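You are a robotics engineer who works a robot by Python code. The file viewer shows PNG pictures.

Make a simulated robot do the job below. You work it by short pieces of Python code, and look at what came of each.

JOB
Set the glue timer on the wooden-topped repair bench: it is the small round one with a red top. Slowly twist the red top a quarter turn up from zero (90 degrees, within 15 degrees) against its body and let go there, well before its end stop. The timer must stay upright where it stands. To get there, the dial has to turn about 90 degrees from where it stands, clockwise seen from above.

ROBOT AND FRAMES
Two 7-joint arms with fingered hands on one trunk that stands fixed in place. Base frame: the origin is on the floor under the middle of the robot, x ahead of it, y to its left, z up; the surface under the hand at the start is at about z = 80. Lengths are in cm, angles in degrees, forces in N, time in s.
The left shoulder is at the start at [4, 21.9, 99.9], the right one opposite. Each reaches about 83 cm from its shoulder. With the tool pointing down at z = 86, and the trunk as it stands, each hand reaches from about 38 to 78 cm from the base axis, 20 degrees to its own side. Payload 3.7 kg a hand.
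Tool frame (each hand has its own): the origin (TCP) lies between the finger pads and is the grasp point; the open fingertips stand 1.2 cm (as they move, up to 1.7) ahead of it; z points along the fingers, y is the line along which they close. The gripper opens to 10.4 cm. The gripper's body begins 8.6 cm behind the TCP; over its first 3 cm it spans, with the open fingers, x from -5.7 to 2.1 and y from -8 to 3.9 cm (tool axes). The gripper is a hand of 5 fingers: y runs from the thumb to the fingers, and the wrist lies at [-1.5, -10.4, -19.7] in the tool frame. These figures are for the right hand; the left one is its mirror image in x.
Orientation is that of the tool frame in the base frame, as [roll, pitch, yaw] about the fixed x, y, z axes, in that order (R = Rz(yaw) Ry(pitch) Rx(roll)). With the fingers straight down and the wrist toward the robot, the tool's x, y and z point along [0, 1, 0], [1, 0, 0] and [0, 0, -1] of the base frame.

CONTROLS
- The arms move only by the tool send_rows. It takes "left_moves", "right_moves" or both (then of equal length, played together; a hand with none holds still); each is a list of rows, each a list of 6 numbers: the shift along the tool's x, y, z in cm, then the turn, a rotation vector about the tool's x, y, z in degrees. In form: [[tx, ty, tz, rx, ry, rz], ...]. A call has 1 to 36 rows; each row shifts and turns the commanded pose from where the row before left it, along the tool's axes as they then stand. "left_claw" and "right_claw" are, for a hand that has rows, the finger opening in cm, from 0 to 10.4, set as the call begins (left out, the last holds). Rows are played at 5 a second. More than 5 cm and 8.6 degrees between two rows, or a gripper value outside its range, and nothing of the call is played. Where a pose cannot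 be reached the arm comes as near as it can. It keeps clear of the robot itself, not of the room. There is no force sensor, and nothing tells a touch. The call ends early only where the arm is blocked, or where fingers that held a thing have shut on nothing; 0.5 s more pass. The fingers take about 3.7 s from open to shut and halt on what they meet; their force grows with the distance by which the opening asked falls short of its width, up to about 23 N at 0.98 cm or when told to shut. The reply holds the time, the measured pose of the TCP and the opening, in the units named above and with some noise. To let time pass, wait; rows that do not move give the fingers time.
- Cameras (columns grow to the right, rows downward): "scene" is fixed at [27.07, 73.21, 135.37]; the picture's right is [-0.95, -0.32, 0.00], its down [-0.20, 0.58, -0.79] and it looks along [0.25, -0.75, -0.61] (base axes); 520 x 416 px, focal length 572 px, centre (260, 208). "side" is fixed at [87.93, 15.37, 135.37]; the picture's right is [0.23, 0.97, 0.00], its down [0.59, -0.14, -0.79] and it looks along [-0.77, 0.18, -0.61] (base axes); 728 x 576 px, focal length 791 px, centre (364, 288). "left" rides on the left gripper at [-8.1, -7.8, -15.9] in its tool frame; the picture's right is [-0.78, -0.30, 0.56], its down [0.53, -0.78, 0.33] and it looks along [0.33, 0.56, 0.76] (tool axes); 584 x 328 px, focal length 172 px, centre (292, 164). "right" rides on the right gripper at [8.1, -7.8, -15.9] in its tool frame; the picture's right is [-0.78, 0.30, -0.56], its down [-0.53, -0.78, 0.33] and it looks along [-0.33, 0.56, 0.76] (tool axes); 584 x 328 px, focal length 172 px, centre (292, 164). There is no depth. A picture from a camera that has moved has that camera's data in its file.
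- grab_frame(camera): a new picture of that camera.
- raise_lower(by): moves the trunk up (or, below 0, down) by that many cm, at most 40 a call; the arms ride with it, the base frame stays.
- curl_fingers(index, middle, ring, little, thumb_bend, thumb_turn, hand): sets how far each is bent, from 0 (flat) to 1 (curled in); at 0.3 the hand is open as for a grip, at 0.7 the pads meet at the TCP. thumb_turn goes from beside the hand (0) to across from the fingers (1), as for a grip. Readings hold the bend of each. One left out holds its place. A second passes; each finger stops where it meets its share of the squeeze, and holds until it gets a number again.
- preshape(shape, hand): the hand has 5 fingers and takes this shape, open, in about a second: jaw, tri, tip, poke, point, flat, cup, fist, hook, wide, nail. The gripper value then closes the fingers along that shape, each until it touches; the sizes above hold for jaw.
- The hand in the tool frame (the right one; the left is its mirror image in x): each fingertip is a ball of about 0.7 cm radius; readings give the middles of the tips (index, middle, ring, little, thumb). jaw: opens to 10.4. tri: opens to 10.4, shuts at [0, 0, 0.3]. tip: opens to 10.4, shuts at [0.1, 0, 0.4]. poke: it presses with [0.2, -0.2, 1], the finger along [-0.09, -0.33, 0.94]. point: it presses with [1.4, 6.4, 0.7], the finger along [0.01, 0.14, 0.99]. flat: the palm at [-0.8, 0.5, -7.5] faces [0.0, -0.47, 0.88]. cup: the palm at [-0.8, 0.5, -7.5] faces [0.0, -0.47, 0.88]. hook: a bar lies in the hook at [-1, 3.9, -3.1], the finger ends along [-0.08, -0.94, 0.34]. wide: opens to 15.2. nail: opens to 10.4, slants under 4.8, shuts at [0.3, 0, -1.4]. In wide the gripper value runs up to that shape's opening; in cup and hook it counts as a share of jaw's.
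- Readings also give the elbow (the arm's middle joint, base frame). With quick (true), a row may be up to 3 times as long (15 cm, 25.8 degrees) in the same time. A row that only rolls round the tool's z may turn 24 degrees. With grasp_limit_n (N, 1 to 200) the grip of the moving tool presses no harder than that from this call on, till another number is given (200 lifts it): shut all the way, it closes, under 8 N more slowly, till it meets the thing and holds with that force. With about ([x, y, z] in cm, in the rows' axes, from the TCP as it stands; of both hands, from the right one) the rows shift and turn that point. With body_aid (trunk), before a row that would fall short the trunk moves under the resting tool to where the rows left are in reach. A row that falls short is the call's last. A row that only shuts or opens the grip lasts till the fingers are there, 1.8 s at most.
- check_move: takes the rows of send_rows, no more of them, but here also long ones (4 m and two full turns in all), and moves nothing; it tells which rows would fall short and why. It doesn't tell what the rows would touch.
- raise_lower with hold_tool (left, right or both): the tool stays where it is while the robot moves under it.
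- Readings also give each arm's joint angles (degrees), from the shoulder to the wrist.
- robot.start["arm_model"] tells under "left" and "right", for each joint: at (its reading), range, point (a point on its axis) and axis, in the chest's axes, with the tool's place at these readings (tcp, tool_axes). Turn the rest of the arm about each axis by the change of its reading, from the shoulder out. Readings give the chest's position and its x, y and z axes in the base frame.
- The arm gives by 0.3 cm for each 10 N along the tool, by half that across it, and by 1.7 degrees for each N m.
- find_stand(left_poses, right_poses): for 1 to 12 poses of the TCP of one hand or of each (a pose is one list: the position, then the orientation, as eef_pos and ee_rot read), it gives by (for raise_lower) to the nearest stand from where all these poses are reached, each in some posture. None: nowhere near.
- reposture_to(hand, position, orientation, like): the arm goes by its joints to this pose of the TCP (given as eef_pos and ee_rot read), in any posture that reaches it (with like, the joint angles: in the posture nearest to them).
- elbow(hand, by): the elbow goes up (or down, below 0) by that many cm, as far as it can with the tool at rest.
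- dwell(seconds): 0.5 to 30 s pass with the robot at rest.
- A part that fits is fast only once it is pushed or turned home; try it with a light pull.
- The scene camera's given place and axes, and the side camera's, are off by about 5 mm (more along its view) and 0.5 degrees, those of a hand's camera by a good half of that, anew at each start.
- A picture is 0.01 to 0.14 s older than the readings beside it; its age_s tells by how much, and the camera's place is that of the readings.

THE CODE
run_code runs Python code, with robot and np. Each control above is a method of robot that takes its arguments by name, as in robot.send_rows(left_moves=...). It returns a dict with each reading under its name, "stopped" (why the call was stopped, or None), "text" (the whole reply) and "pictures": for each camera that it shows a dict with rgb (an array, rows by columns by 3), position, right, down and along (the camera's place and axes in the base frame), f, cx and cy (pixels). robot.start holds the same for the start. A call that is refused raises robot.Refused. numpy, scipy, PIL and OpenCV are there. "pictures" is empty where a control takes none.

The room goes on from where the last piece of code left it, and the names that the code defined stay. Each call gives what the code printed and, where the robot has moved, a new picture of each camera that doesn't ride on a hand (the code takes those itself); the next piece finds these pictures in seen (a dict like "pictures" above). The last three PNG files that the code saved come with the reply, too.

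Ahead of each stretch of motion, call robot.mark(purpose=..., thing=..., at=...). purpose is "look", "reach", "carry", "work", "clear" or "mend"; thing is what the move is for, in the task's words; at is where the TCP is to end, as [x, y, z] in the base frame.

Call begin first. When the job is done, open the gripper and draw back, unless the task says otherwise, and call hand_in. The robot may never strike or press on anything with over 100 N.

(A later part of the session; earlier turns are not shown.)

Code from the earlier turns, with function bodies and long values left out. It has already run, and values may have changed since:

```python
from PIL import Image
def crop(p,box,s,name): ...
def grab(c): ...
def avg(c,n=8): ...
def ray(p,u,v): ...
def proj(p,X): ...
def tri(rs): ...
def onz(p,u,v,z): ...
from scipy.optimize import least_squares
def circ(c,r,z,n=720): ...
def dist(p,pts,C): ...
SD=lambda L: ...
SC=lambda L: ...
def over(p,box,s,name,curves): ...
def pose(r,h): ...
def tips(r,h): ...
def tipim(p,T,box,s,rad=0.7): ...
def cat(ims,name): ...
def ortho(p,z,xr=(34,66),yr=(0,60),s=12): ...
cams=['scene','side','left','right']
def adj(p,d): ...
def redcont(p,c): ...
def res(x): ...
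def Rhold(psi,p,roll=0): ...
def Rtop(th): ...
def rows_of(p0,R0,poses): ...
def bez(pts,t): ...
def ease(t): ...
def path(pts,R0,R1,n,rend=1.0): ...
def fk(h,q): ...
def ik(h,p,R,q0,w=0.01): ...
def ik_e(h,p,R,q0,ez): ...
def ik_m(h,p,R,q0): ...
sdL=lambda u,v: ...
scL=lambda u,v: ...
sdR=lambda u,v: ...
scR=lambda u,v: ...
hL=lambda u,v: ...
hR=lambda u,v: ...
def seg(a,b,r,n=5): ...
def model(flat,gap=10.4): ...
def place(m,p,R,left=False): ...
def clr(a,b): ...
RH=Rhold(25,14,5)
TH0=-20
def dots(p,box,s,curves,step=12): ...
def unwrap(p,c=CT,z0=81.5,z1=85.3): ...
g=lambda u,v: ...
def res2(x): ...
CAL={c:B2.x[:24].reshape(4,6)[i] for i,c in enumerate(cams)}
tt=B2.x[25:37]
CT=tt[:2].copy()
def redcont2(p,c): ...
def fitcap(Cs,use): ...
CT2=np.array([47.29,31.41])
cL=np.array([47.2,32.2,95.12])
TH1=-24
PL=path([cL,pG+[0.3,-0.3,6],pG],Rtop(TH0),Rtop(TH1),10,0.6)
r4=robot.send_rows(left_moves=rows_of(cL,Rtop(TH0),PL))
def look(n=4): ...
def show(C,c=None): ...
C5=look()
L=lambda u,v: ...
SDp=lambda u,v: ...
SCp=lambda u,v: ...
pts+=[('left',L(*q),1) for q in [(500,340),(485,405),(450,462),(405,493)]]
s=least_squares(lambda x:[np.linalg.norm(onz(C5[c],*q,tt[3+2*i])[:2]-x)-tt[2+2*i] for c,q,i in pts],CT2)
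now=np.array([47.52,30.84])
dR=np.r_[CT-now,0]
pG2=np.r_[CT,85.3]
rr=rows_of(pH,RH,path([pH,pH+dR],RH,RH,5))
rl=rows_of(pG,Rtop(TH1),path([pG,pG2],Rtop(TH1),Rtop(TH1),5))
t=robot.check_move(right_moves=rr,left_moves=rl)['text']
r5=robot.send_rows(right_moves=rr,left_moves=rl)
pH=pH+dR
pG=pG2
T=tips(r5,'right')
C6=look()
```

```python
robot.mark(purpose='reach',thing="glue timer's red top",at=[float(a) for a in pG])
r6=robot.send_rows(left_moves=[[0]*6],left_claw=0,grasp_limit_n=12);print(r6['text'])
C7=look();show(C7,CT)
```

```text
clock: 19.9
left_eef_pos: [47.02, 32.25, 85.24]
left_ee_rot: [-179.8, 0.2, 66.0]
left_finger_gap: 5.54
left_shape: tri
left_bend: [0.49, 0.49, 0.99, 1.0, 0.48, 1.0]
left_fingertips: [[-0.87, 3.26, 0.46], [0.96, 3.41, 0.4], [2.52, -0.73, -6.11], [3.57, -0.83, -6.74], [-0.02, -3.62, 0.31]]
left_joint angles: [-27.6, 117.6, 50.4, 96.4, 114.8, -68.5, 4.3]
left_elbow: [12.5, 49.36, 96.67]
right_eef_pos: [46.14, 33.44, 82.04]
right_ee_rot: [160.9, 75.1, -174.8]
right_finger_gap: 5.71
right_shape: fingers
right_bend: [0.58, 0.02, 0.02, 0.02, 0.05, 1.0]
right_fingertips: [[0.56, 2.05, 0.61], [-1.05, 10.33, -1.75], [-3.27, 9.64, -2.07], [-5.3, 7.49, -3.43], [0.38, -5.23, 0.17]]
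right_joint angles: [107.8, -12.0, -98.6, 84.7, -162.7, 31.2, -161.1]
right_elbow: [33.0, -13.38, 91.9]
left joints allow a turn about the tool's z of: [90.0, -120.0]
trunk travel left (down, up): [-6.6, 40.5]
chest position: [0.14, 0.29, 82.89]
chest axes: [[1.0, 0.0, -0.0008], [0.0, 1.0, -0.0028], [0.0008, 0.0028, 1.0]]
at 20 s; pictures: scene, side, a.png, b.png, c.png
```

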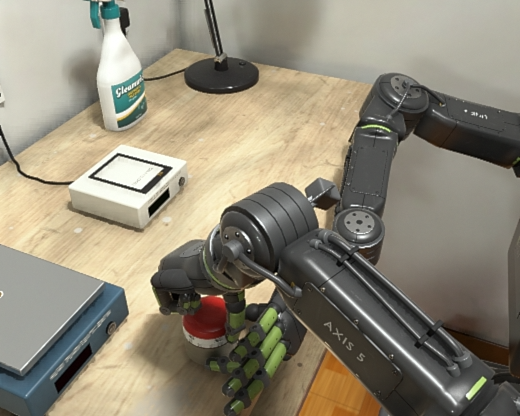

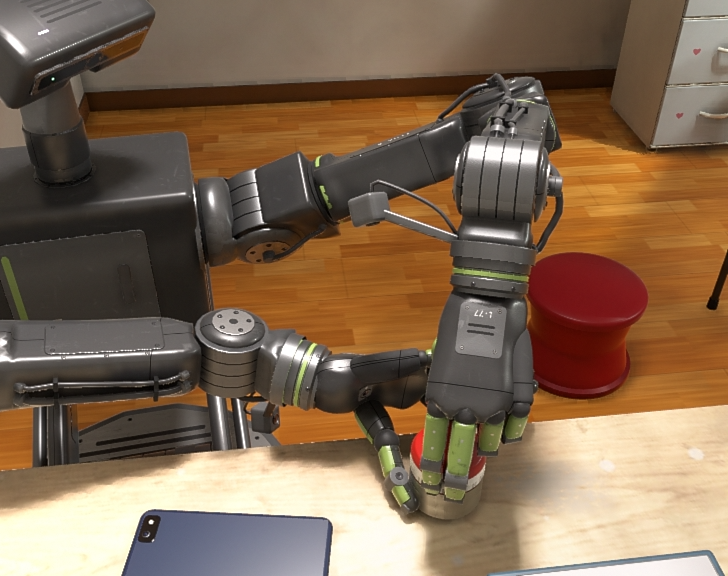

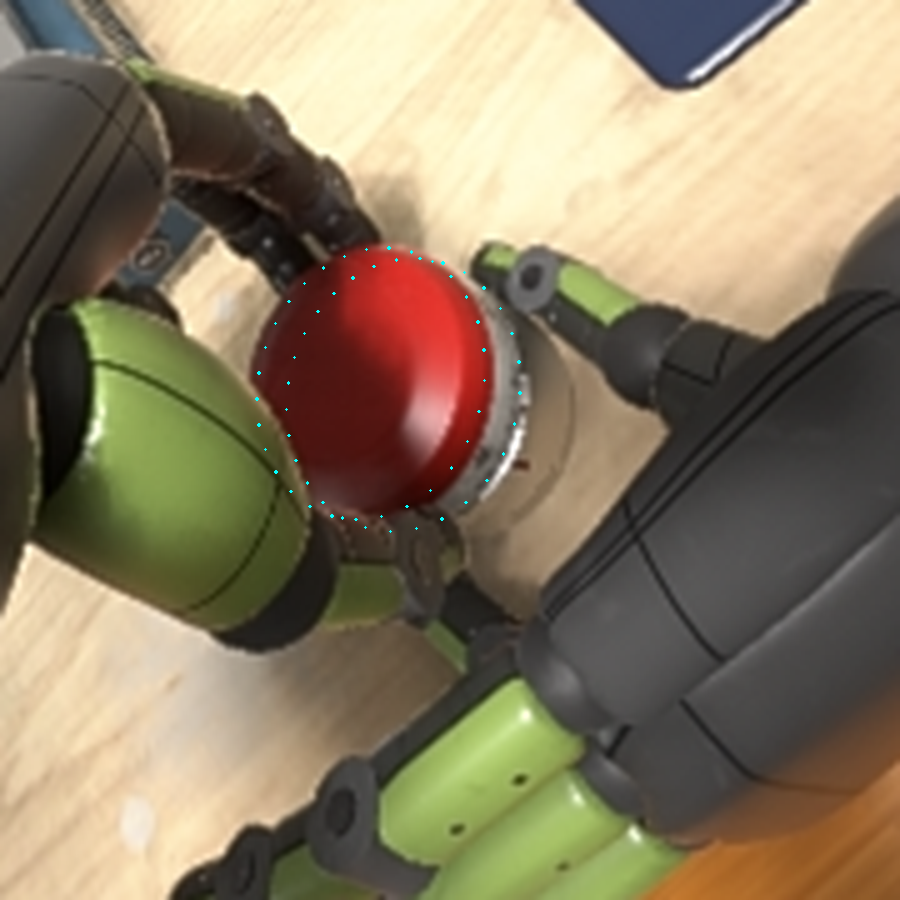

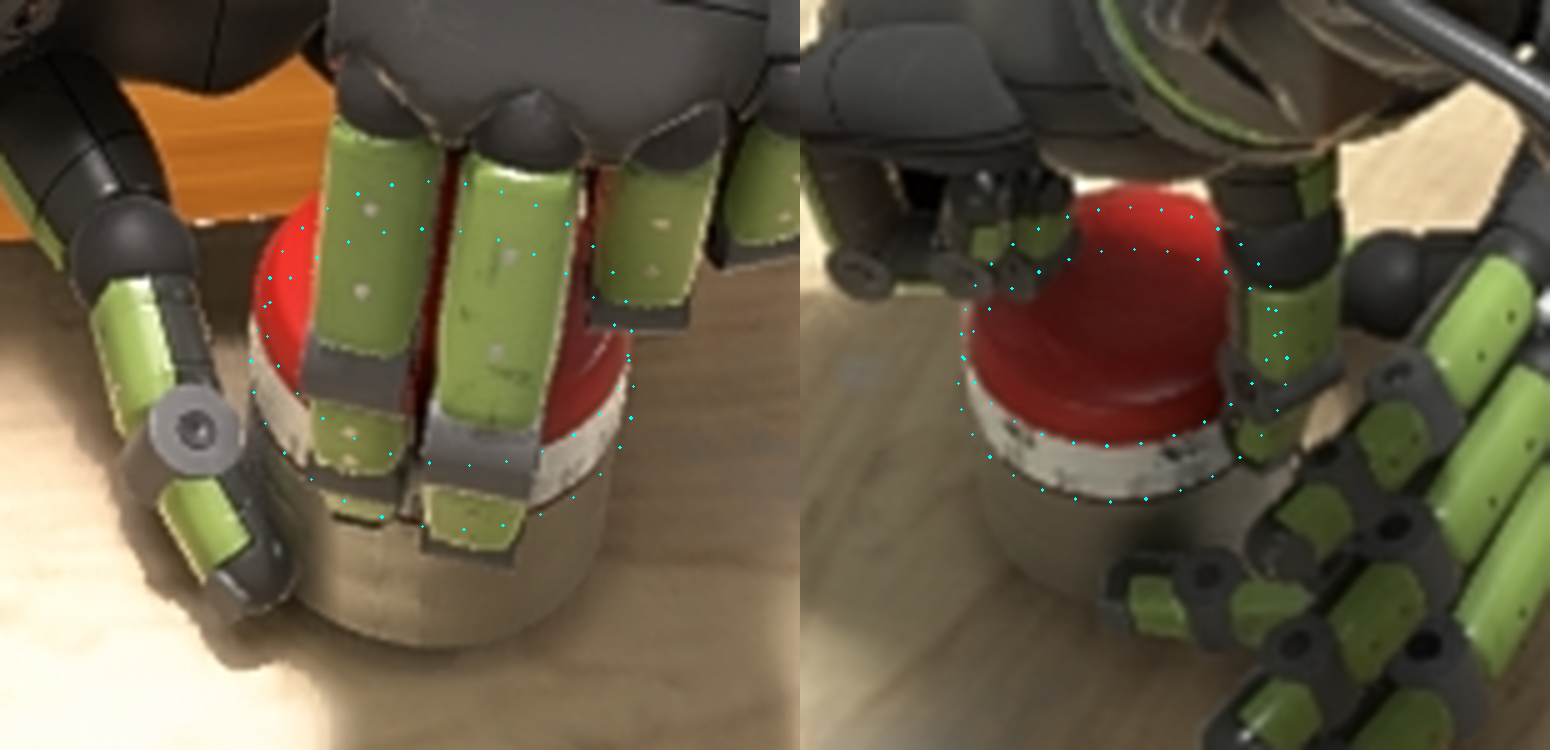

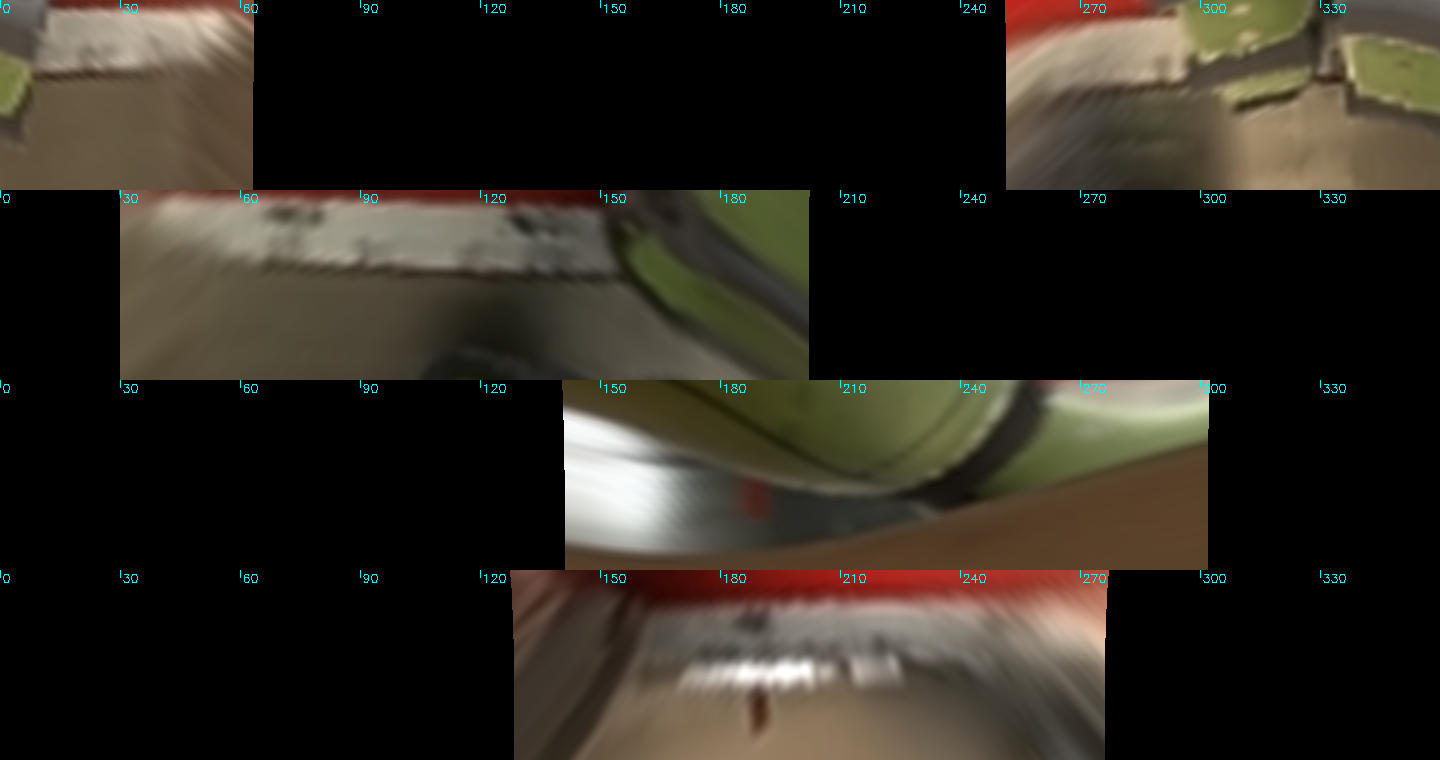

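```python
robot.mark(purpose='work',thing="glue timer's red top",at=[float(a) for a in pG])
r7=robot.send_rows(left_moves=[[0,0,0,0,0,3]]*10);print(r7['text'])
C8=look();show(C8,CT)
```

```text
clock: 22.3
left_eef_pos: [47.07, 32.33, 85.19]
left_ee_rot: [-179.9, 0.2, 36.2]
left_finger_gap: 5.5
left_shape: tri
left_bend: [0.49, 0.49, 1.0, 1.0, 0.48, 1.0]
left_fingertips: [[-0.87, 3.26, 0.46], [0.96, 3.41, 0.4], [2.55, -0.5, -6.47], [3.77, -0.56, -7.07], [-0.02, -3.62, 0.31]]
left_joint angles: [-37.5, 119.5, 57.4, 83.6, 132.7, -76.4, -33.9]
left_elbow: [15.44, 49.05, 95.55]
right_eef_pos: [46.18, 33.44, 82.03]
right_ee_rot: [160.9, 75.1, -174.8]
right_finger_gap: 5.75
right_shape: fingers
right_bend: [0.58, 0.02, 0.02, 0.02, 0.05, 1.0]
right_fingertips: [[0.56, 2.05, 0.61], [-1.05, 10.33, -1.75], [-3.27, 9.64, -2.07], [-5.3, 7.49, -3.43], [0.38, -5.23, 0.17]]
right_joint angles: [107.8, -12.1, -98.6, 84.7, -162.6, 31.3, -161.1]
right_elbow: [33.0, -13.38, 91.9]
left joints allow a turn about the tool's z of: [60.0, -150.0]
trunk travel left (down, up): [-6.6, 40.5]
chest position: [0.16, 0.29, 82.89]
chest axes: [[1.0, 0.0, -0.0011], [0.0, 1.0, -0.0028], [0.0011, 0.0028, 1.0]]
at 22 s; pictures: scene, side, a.png, b.png, c.png
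```

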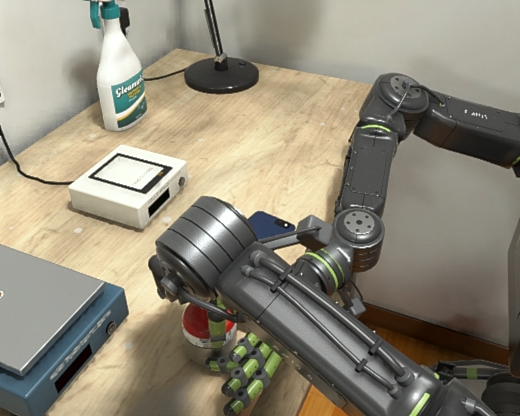

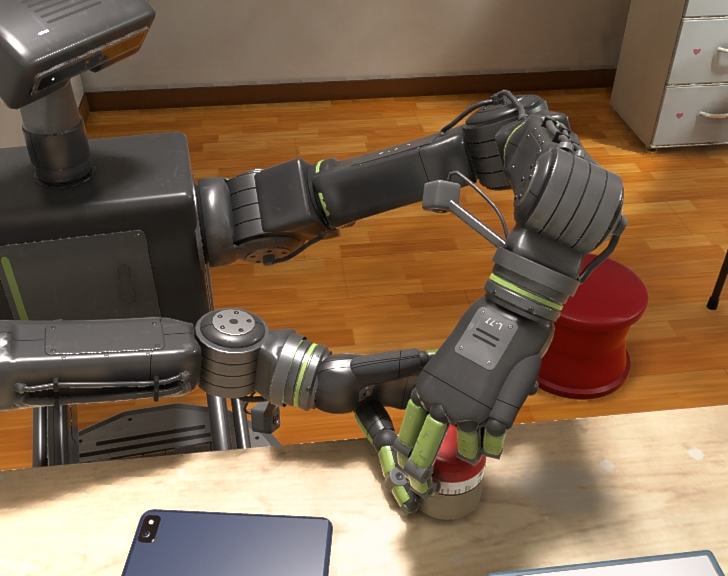

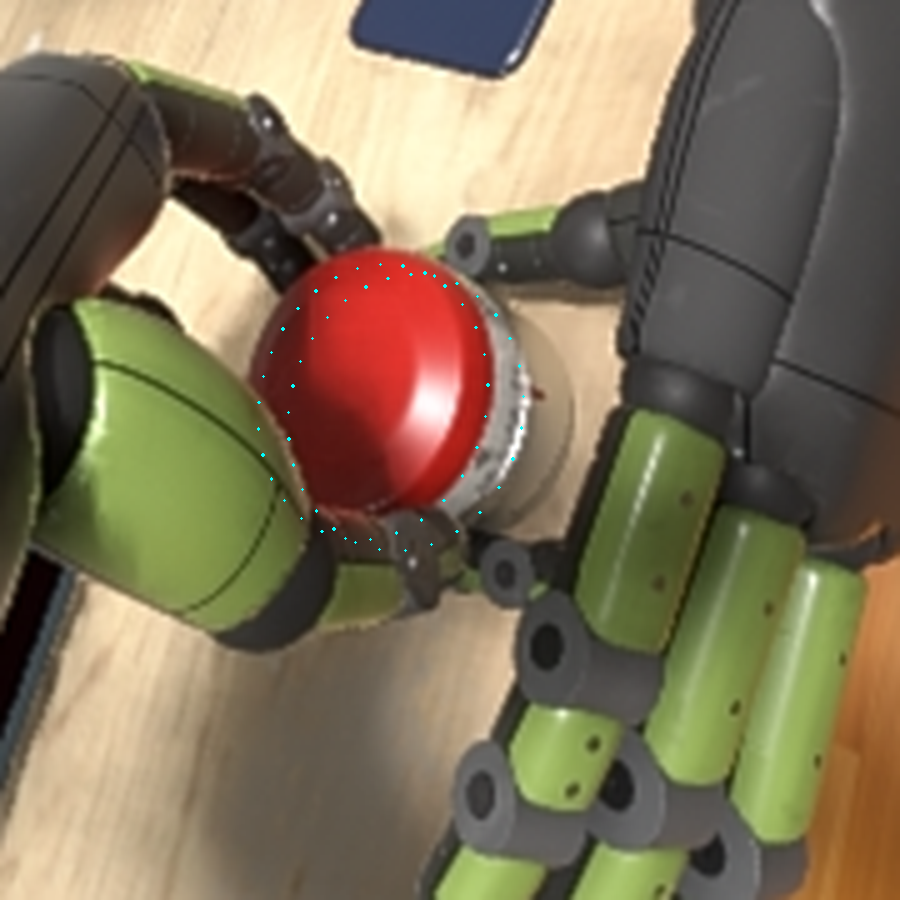

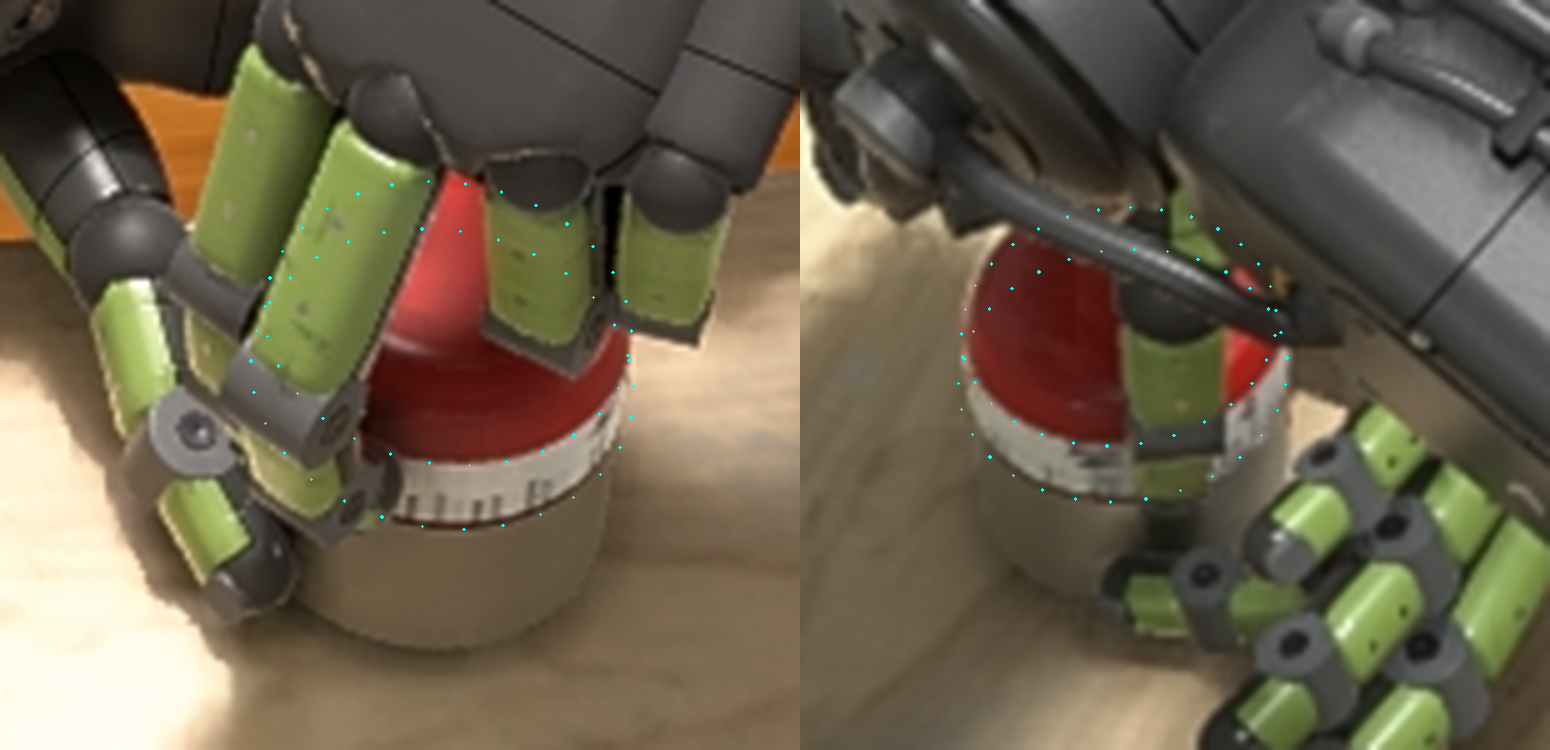

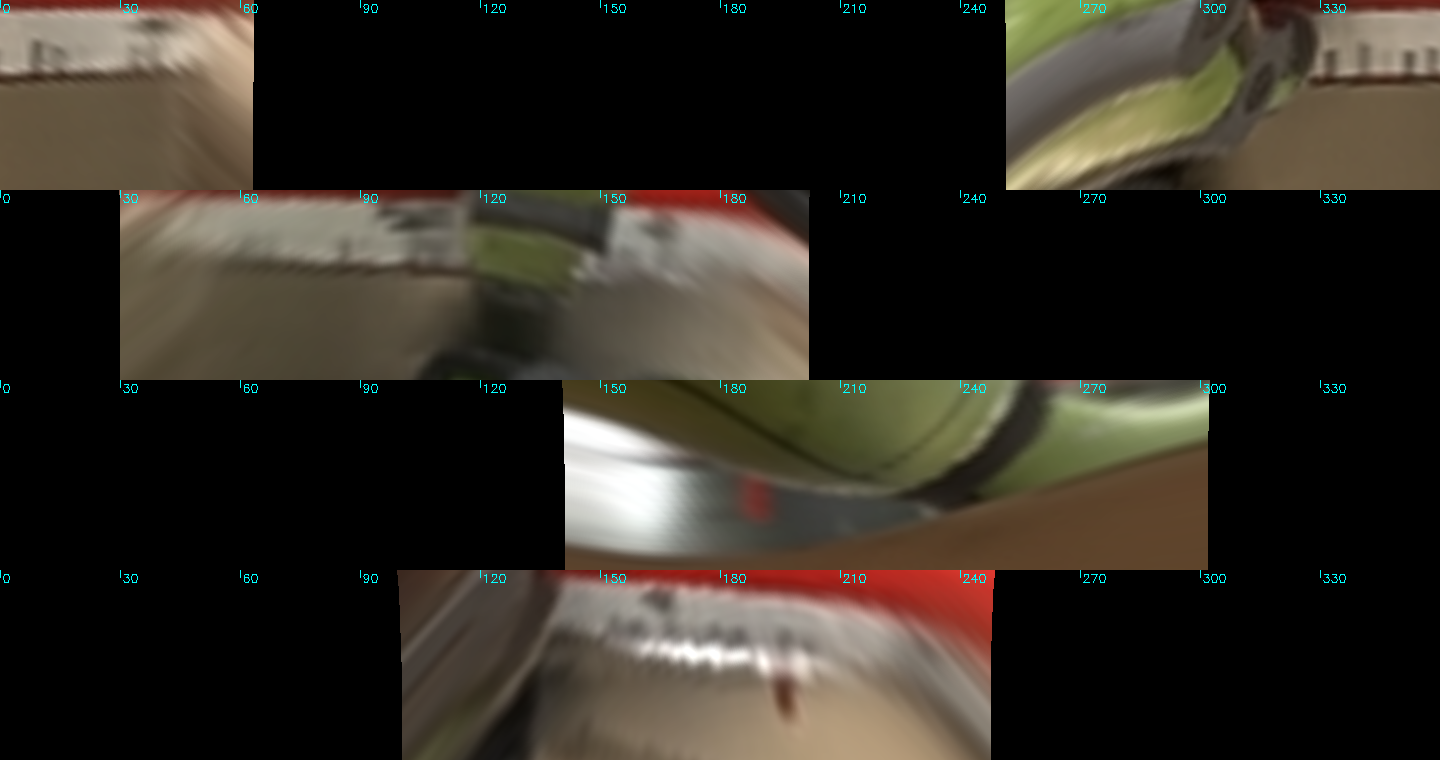

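```python
rl=[[0,0,0,0,0,3]]*19+[[0,0,0,0,0,2.5],[0,0,0,0,0,1.5]]
t=robot.check_move(left_moves=rl)['text'];assert t.startswith('every row'),t
robot.mark(purpose='work',thing="glue timer's red top",at=[float(a) for a in pG])
r8=robot.send_rows(left_moves=rl);print(r8['text'])
C9=look();show(C9,CT)
```

```text
clock: 26.9
left_eef_pos: [47.09, 32.36, 85.2]
left_ee_rot: [179.8, -0.1, -24.8]
left_finger_gap: 5.48
left_shape: tri
left_bend: [0.49, 0.49, 1.0, 1.0, 0.48, 1.0]
left_fingertips: [[-0.83, 3.38, 0.43], [0.96, 3.41, 0.4], [2.55, -0.5, -6.47], [3.77, -0.56, -7.07], [-0.02, -3.62, 0.31]]
left_joint angles: [-55.5, 137.5, 67.0, 51.0, 147.4, -114.3, -94.7]
left_elbow: [24.77, 41.9, 96.52]
right_eef_pos: [46.13, 33.43, 81.96]
right_ee_rot: [160.9, 75.1, -174.8]
right_finger_gap: 5.75
right_shape: fingers
right_bend: [0.58, 0.02, 0.02, 0.02, 0.05, 1.0]
right_fingertips: [[0.56, 2.05, 0.61], [-1.05, 10.33, -1.75], [-3.27, 9.64, -2.07], [-5.3, 7.49, -3.43], [0.41, -5.26, 0.18]]
right_joint angles: [108.0, -12.2, -98.6, 84.6, -162.5, 31.2, -161.1]
right_elbow: [32.98, -13.16, 92.08]
left joints allow a turn about the tool's z of: [0.0, -210.0]
trunk travel left (down, up): [-6.6, 40.5]
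chest position: [0.24, 0.18, 82.82]
chest axes: [[1.0, 0.0, -0.0017], [0.0, 1.0, -0.0025], [0.0017, 0.0025, 1.0]]
at 27 s; pictures: scene, side, a.png, b.png, c.png
```

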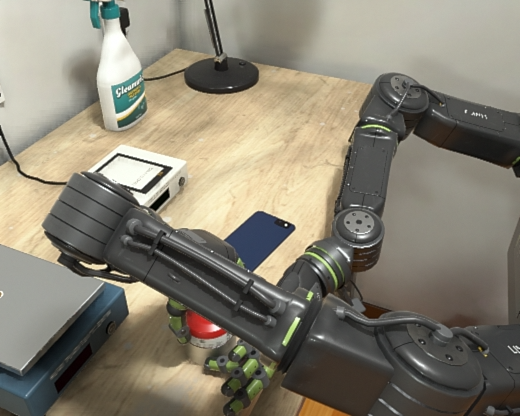

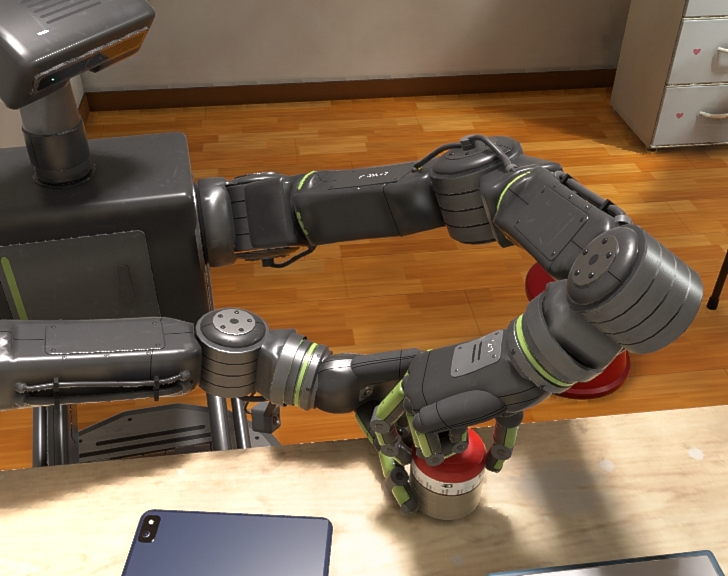

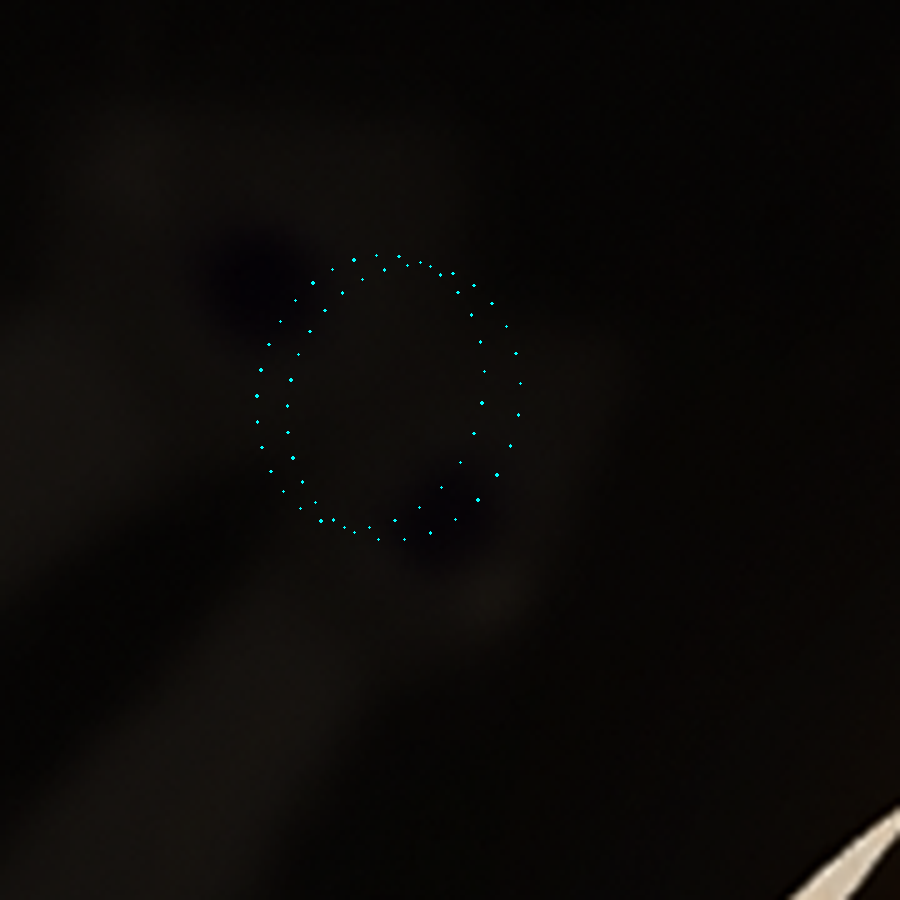

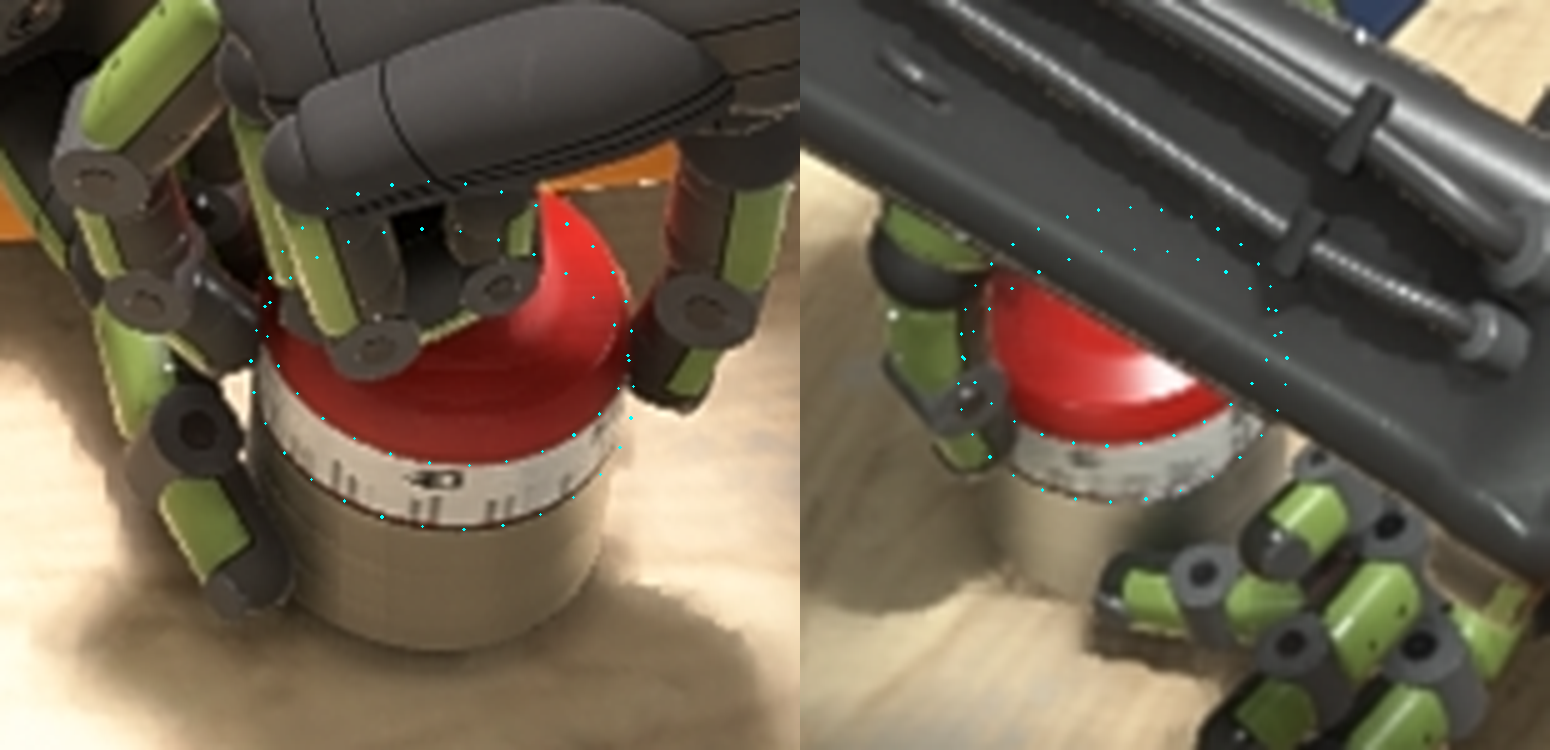

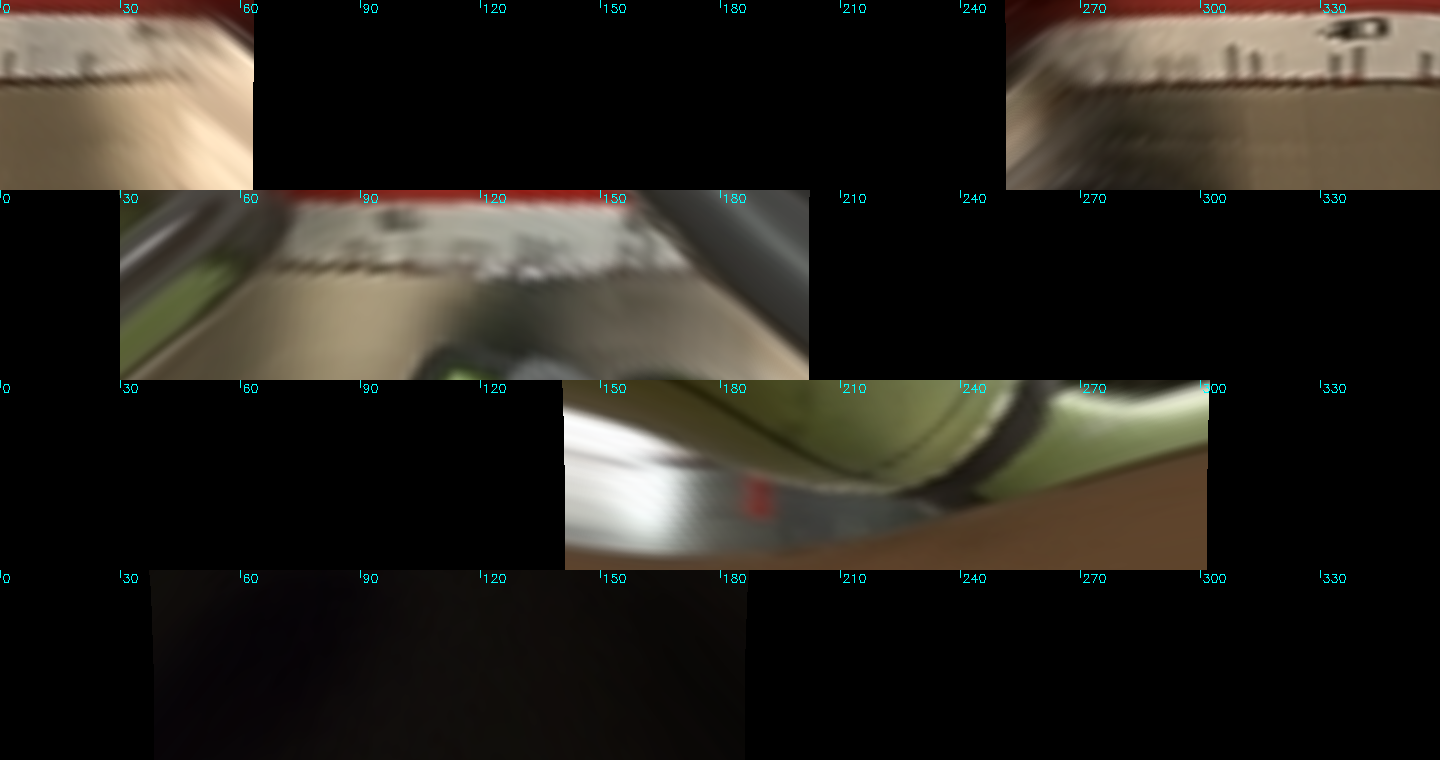

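```python
THE=TH1-91
pL2=np.array([46,46,99.]);n=16
PL=[(bez([pG,pG+[0,0,7],pG+[0,0,12],pL2],ease(t)),Rtop(THE+65*ease(t))) for t in np.arange(1,n+1)/n]
rl=rows_of(pG,Rtop(THE),PL)
print([float(clr(place(model(1),pH,RH),place(model(0,8.3),*b,1))[0]) for b in PL],[p.round(1) for p,_ in PL[:6]])
t=robot.check_move(left_moves=rl)['text'];print(t);assert t.startswith('every row')
robot.mark(purpose='clear',thing="glue timer's red top",at=[float(a) for a in pL2])
r9=robot.send_rows(left_moves=[[0]*6],left_claw=8.3);print(r9['left_finger_gap'],r9['left_fingertips'])
assert r9['left_finger_gap']>7.6
r9=robot.send_rows(left_moves=rl);print(r9['text'])
C10=look();show(C10,CT)
```

```text
[0.8, 1.6, 2.7, 3.8, 4.4, 4.9, 5.0, 5.3, 5.8, 6.5, 7.4, 8.5, 9.7, 10.1, 10.4, 10.8] [array([47.1, 32.3, 85.9]), array([47.1, 32.3, 86.8]), array([47.1, 32.3, 87.8]), array([47.1, 32.4, 89. ]), array([47.1, 32.5, 90.3]), array([47.1, 32.8, 91.6])]
every row is in reach
left fingertips at the last pose, as now bent (base frame): [[47.5, 42.9, 98.5], [48.8, 44.0, 98.5], [47.6, 48.0, 105.4], [48.4, 48.8, 106.0], [43.7, 48.8, 98.6]]
8.58 [[-0.9, 4.75, 0.36], [0.87, 4.87, 0.36], [2.46, -0.72, -5.57], [3.68, -0.8, -6.35], [0.0, -5.0, 0.34]]
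clock: 31.9
left_eef_pos: [45.96, 45.97, 98.82]
left_ee_rot: [-180.0, 0.1, 40.1]
left_finger_gap: 8.58
left_shape: tri
left_bend: [0.38, 0.38, 0.95, 0.96, 0.37, 0.99]
left_fingertips: [[-0.9, 4.75, 0.36], [0.87, 4.87, 0.36], [2.54, -0.65, -5.52], [3.62, -0.79, -6.22], [0.0, -5.0, 0.34]]
left_joint angles: [-39.1, 138.9, 57.4, 20.2, 137.9, -111.8, -59.4]
left_elbow: [20.47, 41.82, 101.57]
right_eef_pos: [46.09, 33.43, 81.95]
right_ee_rot: [160.9, 75.1, -174.8]
right_finger_gap: 5.75
right_shape: fingers
right_bend: [0.58, 0.02, 0.02, 0.02, 0.05, 1.0]
right_fingertips: [[0.56, 2.05, 0.61], [-1.05, 10.33, -1.75], [-3.27, 9.64, -2.07], [-5.3, 7.49, -3.43], [0.41, -5.26, 0.18]]
right_joint angles: [107.9, -12.1, -98.6, 84.6, -162.6, 31.1, -161.1]
right_elbow: [32.98, -13.16, 92.08]
left joints allow a turn about the tool's z of: [0.0, -140.0]
trunk travel left (down, up): [-6.6, 40.5]
chest position: [0.1, 0.2, 82.94]
chest axes: [[1.0, 0.0, -0.001], [0.0, 1.0, -0.0029], [0.001, 0.0029, 1.0]]
at 32 s; pictures: scene, side, a.png, b.png, c.png
```

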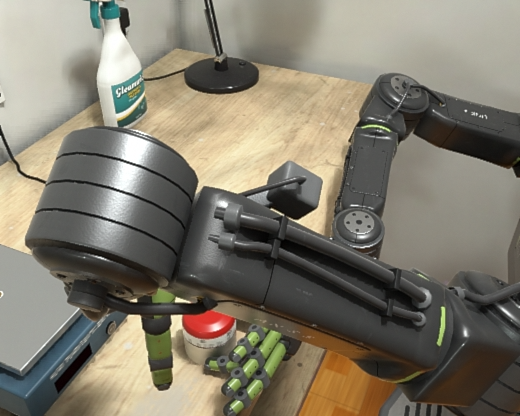

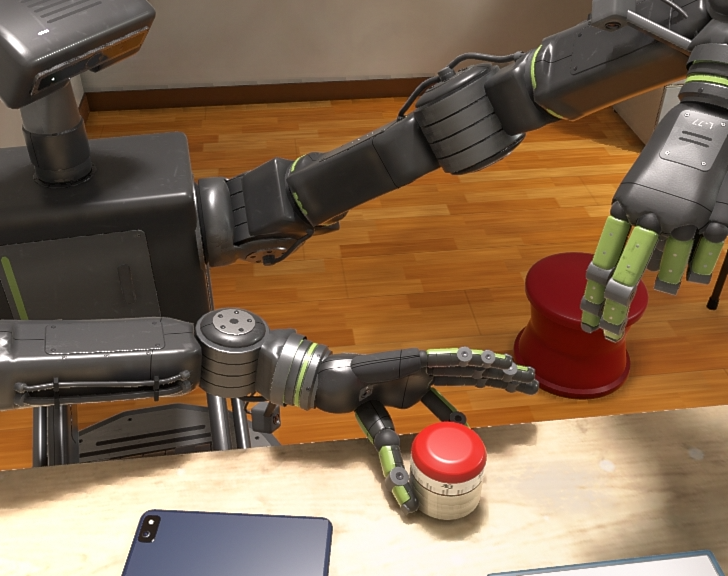

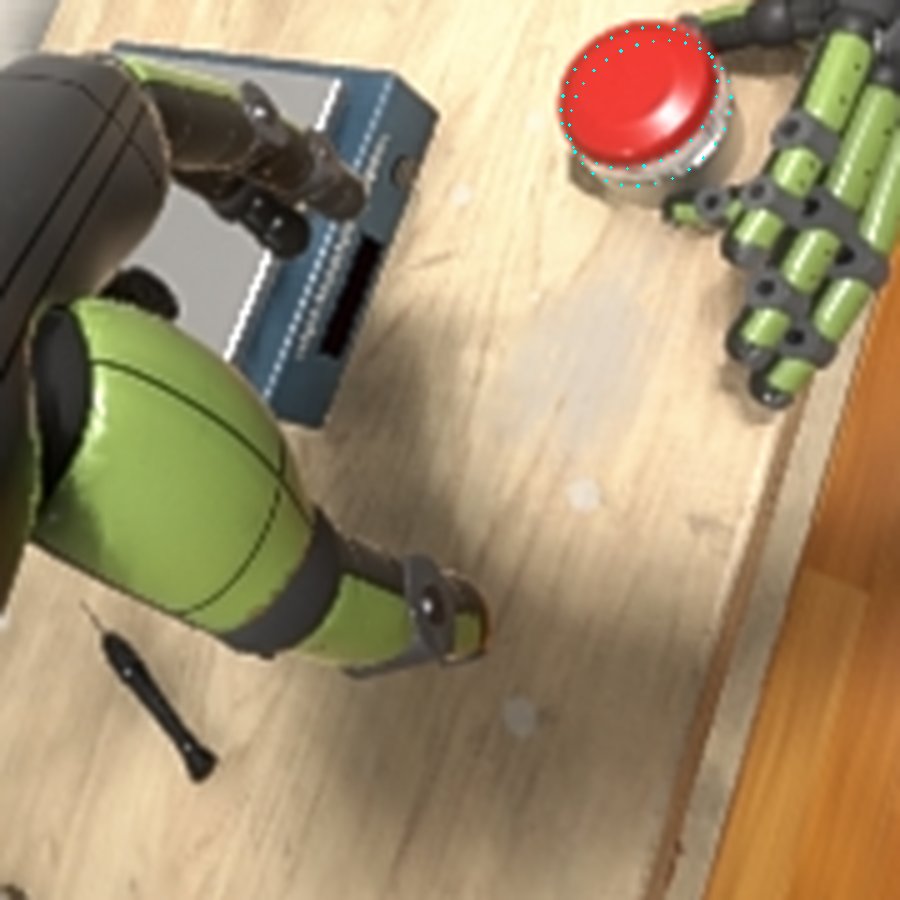

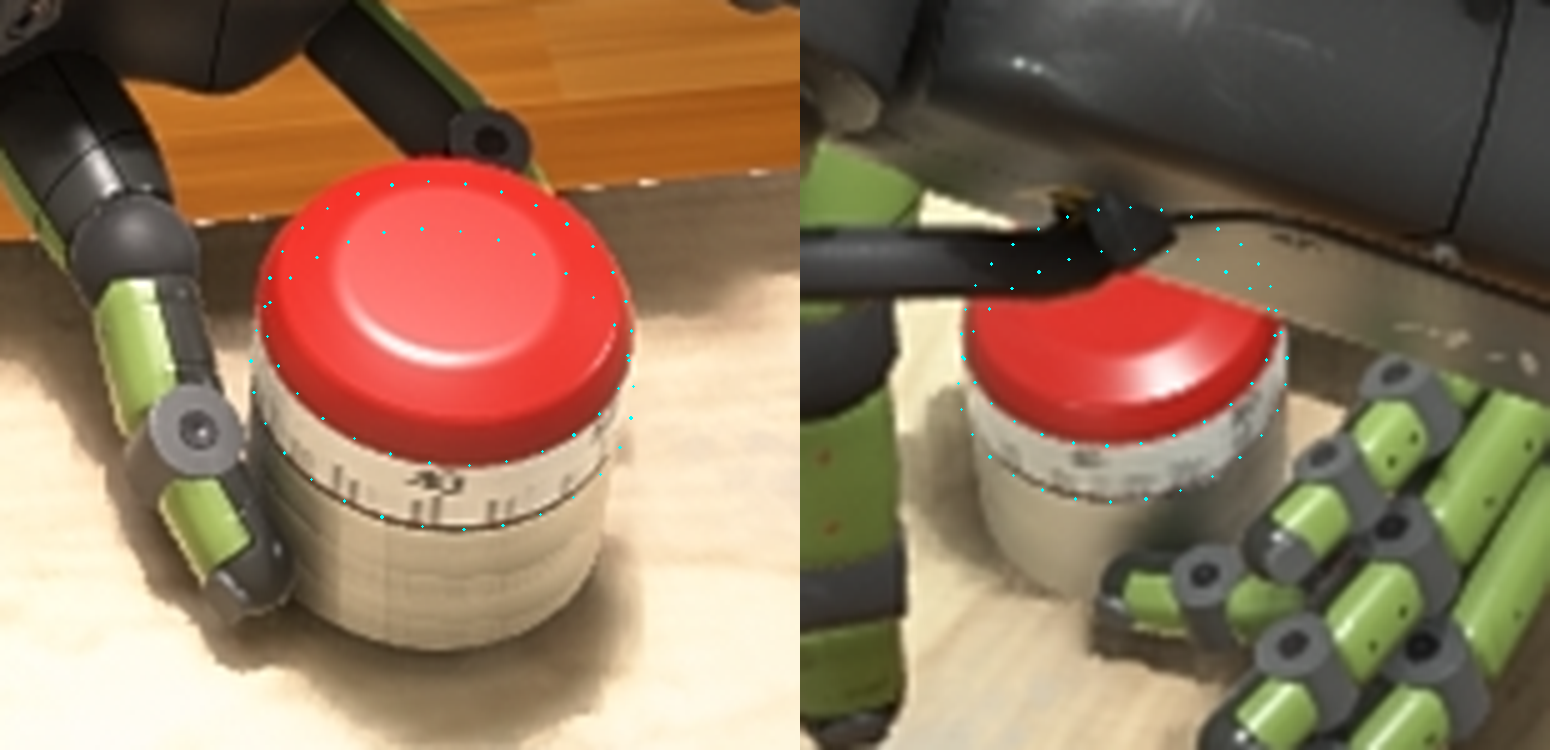

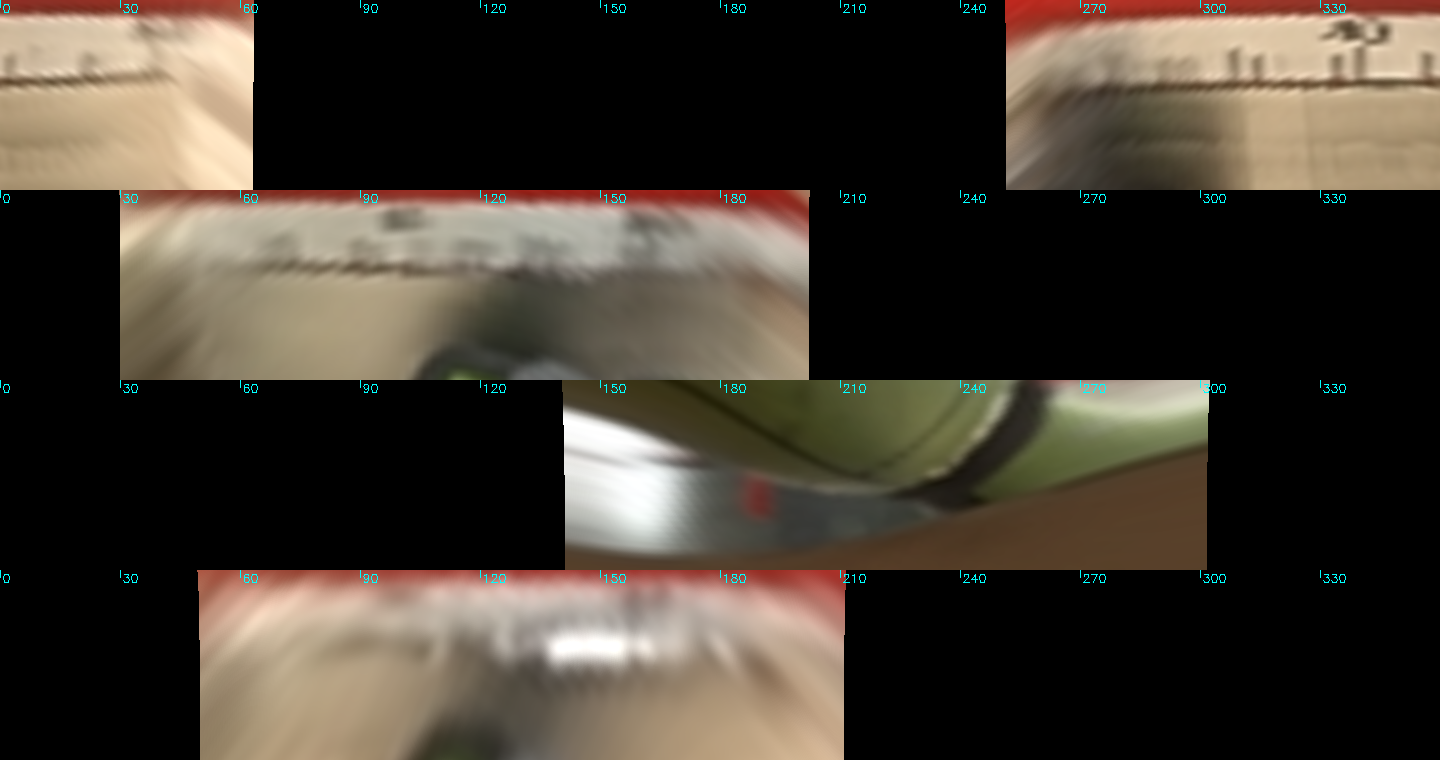

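```python
pR2=np.array([38.5,25,93.]);n=12
PR=path([pH,pH-2.5*RH[:,2]-1.3*RH[:,1]+[0,0,1],pH-8*RH[:,2]-1.5*RH[:,1]+[0,0,5],pR2],RH,RH,n)
def tclr(m):
    d=np.maximum(np.linalg.norm(m[:,:2]-CT,axis=1)-3.2,0);h=np.maximum(m[:,2]-86.2,0);return round(float((np.hypot(d,h)-m[:,3]).min()),1)
print([tclr(place(model(1),*a)) for a in PR])
rr=rows_of(pH,RH,PR)
t=robot.check_move(right_moves=rr)['text'];print(t);assert t.startswith('every row')
robot.mark(purpose='clear',thing="glue timer's body",at=[float(a) for a in pR2])
r10=robot.curl_fingers(index=0.3,thumb_bend=0.28,hand='right');print(r10['right_finger_gap'],r10['right_bend'],r10['right_fingertips'])
if r10['right_fingertips'][0][1]>3.8 and r10['right_fingertips'][4][1]<-5.6:
    r10=robot.send_rows(right_moves=rr);print(r10['text'])
C11=look();show(C11,CT)
```

```text
[0.4, 0.8, 1.3, 2.0, 2.9, 3.7, 4.5, 5.7, 6.9, 7.9, 8.8, 9.3]
every row is in reach
right fingertips at the last pose, as now bent (base frame): [[38.0, 27.0, 92.4], [33.1, 33.7, 95.3], [33.5, 32.9, 97.4], [33.7, 30.5, 99.6], [40.6, 20.2, 92.1]]
10.9 [0.32, 0.02, 0.02, 0.02, 0.25, 1.0] [[0.59, 5.77, 0.31], [-1.05, 10.33, -1.75], [-3.27, 9.64, -2.07], [-5.3, 7.49, -3.43], [-0.99, -6.58, -0.18]]
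clock: 35.9
left_eef_pos: [45.92, 46.1, 99.12]
left_ee_rot: [-180.0, 0.1, 40.1]
left_finger_gap: 8.58
left_shape: tri
left_bend: [0.38, 0.38, 0.95, 0.96, 0.37, 0.99]
left_fingertips: [[-0.87, 4.8, 0.38], [0.87, 4.87, 0.36], [2.54, -0.65, -5.52], [3.62, -0.79, -6.22], [0.0, -5.0, 0.34]]
left_joint angles: [-39.3, 139.3, 57.4, 19.4, 137.9, -112.1, -59.7]
left_elbow: [20.78, 41.29, 101.58]
right_eef_pos: [38.2, 25.11, 93.03]
right_ee_rot: [160.8, 75.2, -174.8]
right_finger_gap: 10.9
right_shape: fingers
right_bend: [0.31, 0.02, 0.02, 0.02, 0.27, 1.0]
right_fingertips: [[0.59, 5.77, 0.31], [-1.05, 10.33, -1.75], [-3.27, 9.64, -2.07], [-5.3, 7.49, -3.43], [-0.99, -6.58, -0.18]]
right_joint angles: [130.3, 3.0, -93.9, 107.3, -144.3, 36.0, -158.1]
right_elbow: [28.23, -21.62, 103.2]
right joints allow a turn about the tool's z of: [20.0, -30.0]
trunk travel left (down, up): [-6.6, 40.5]
chest position: [0.06, 0.15, 82.91]
chest axes: [[1.0, 0.0, -0.0005], [0.0, 1.0, -0.0022], [0.0005, 0.0022, 1.0]]
at 36 s; pictures: scene, side, a.png, b.png, c.png
```

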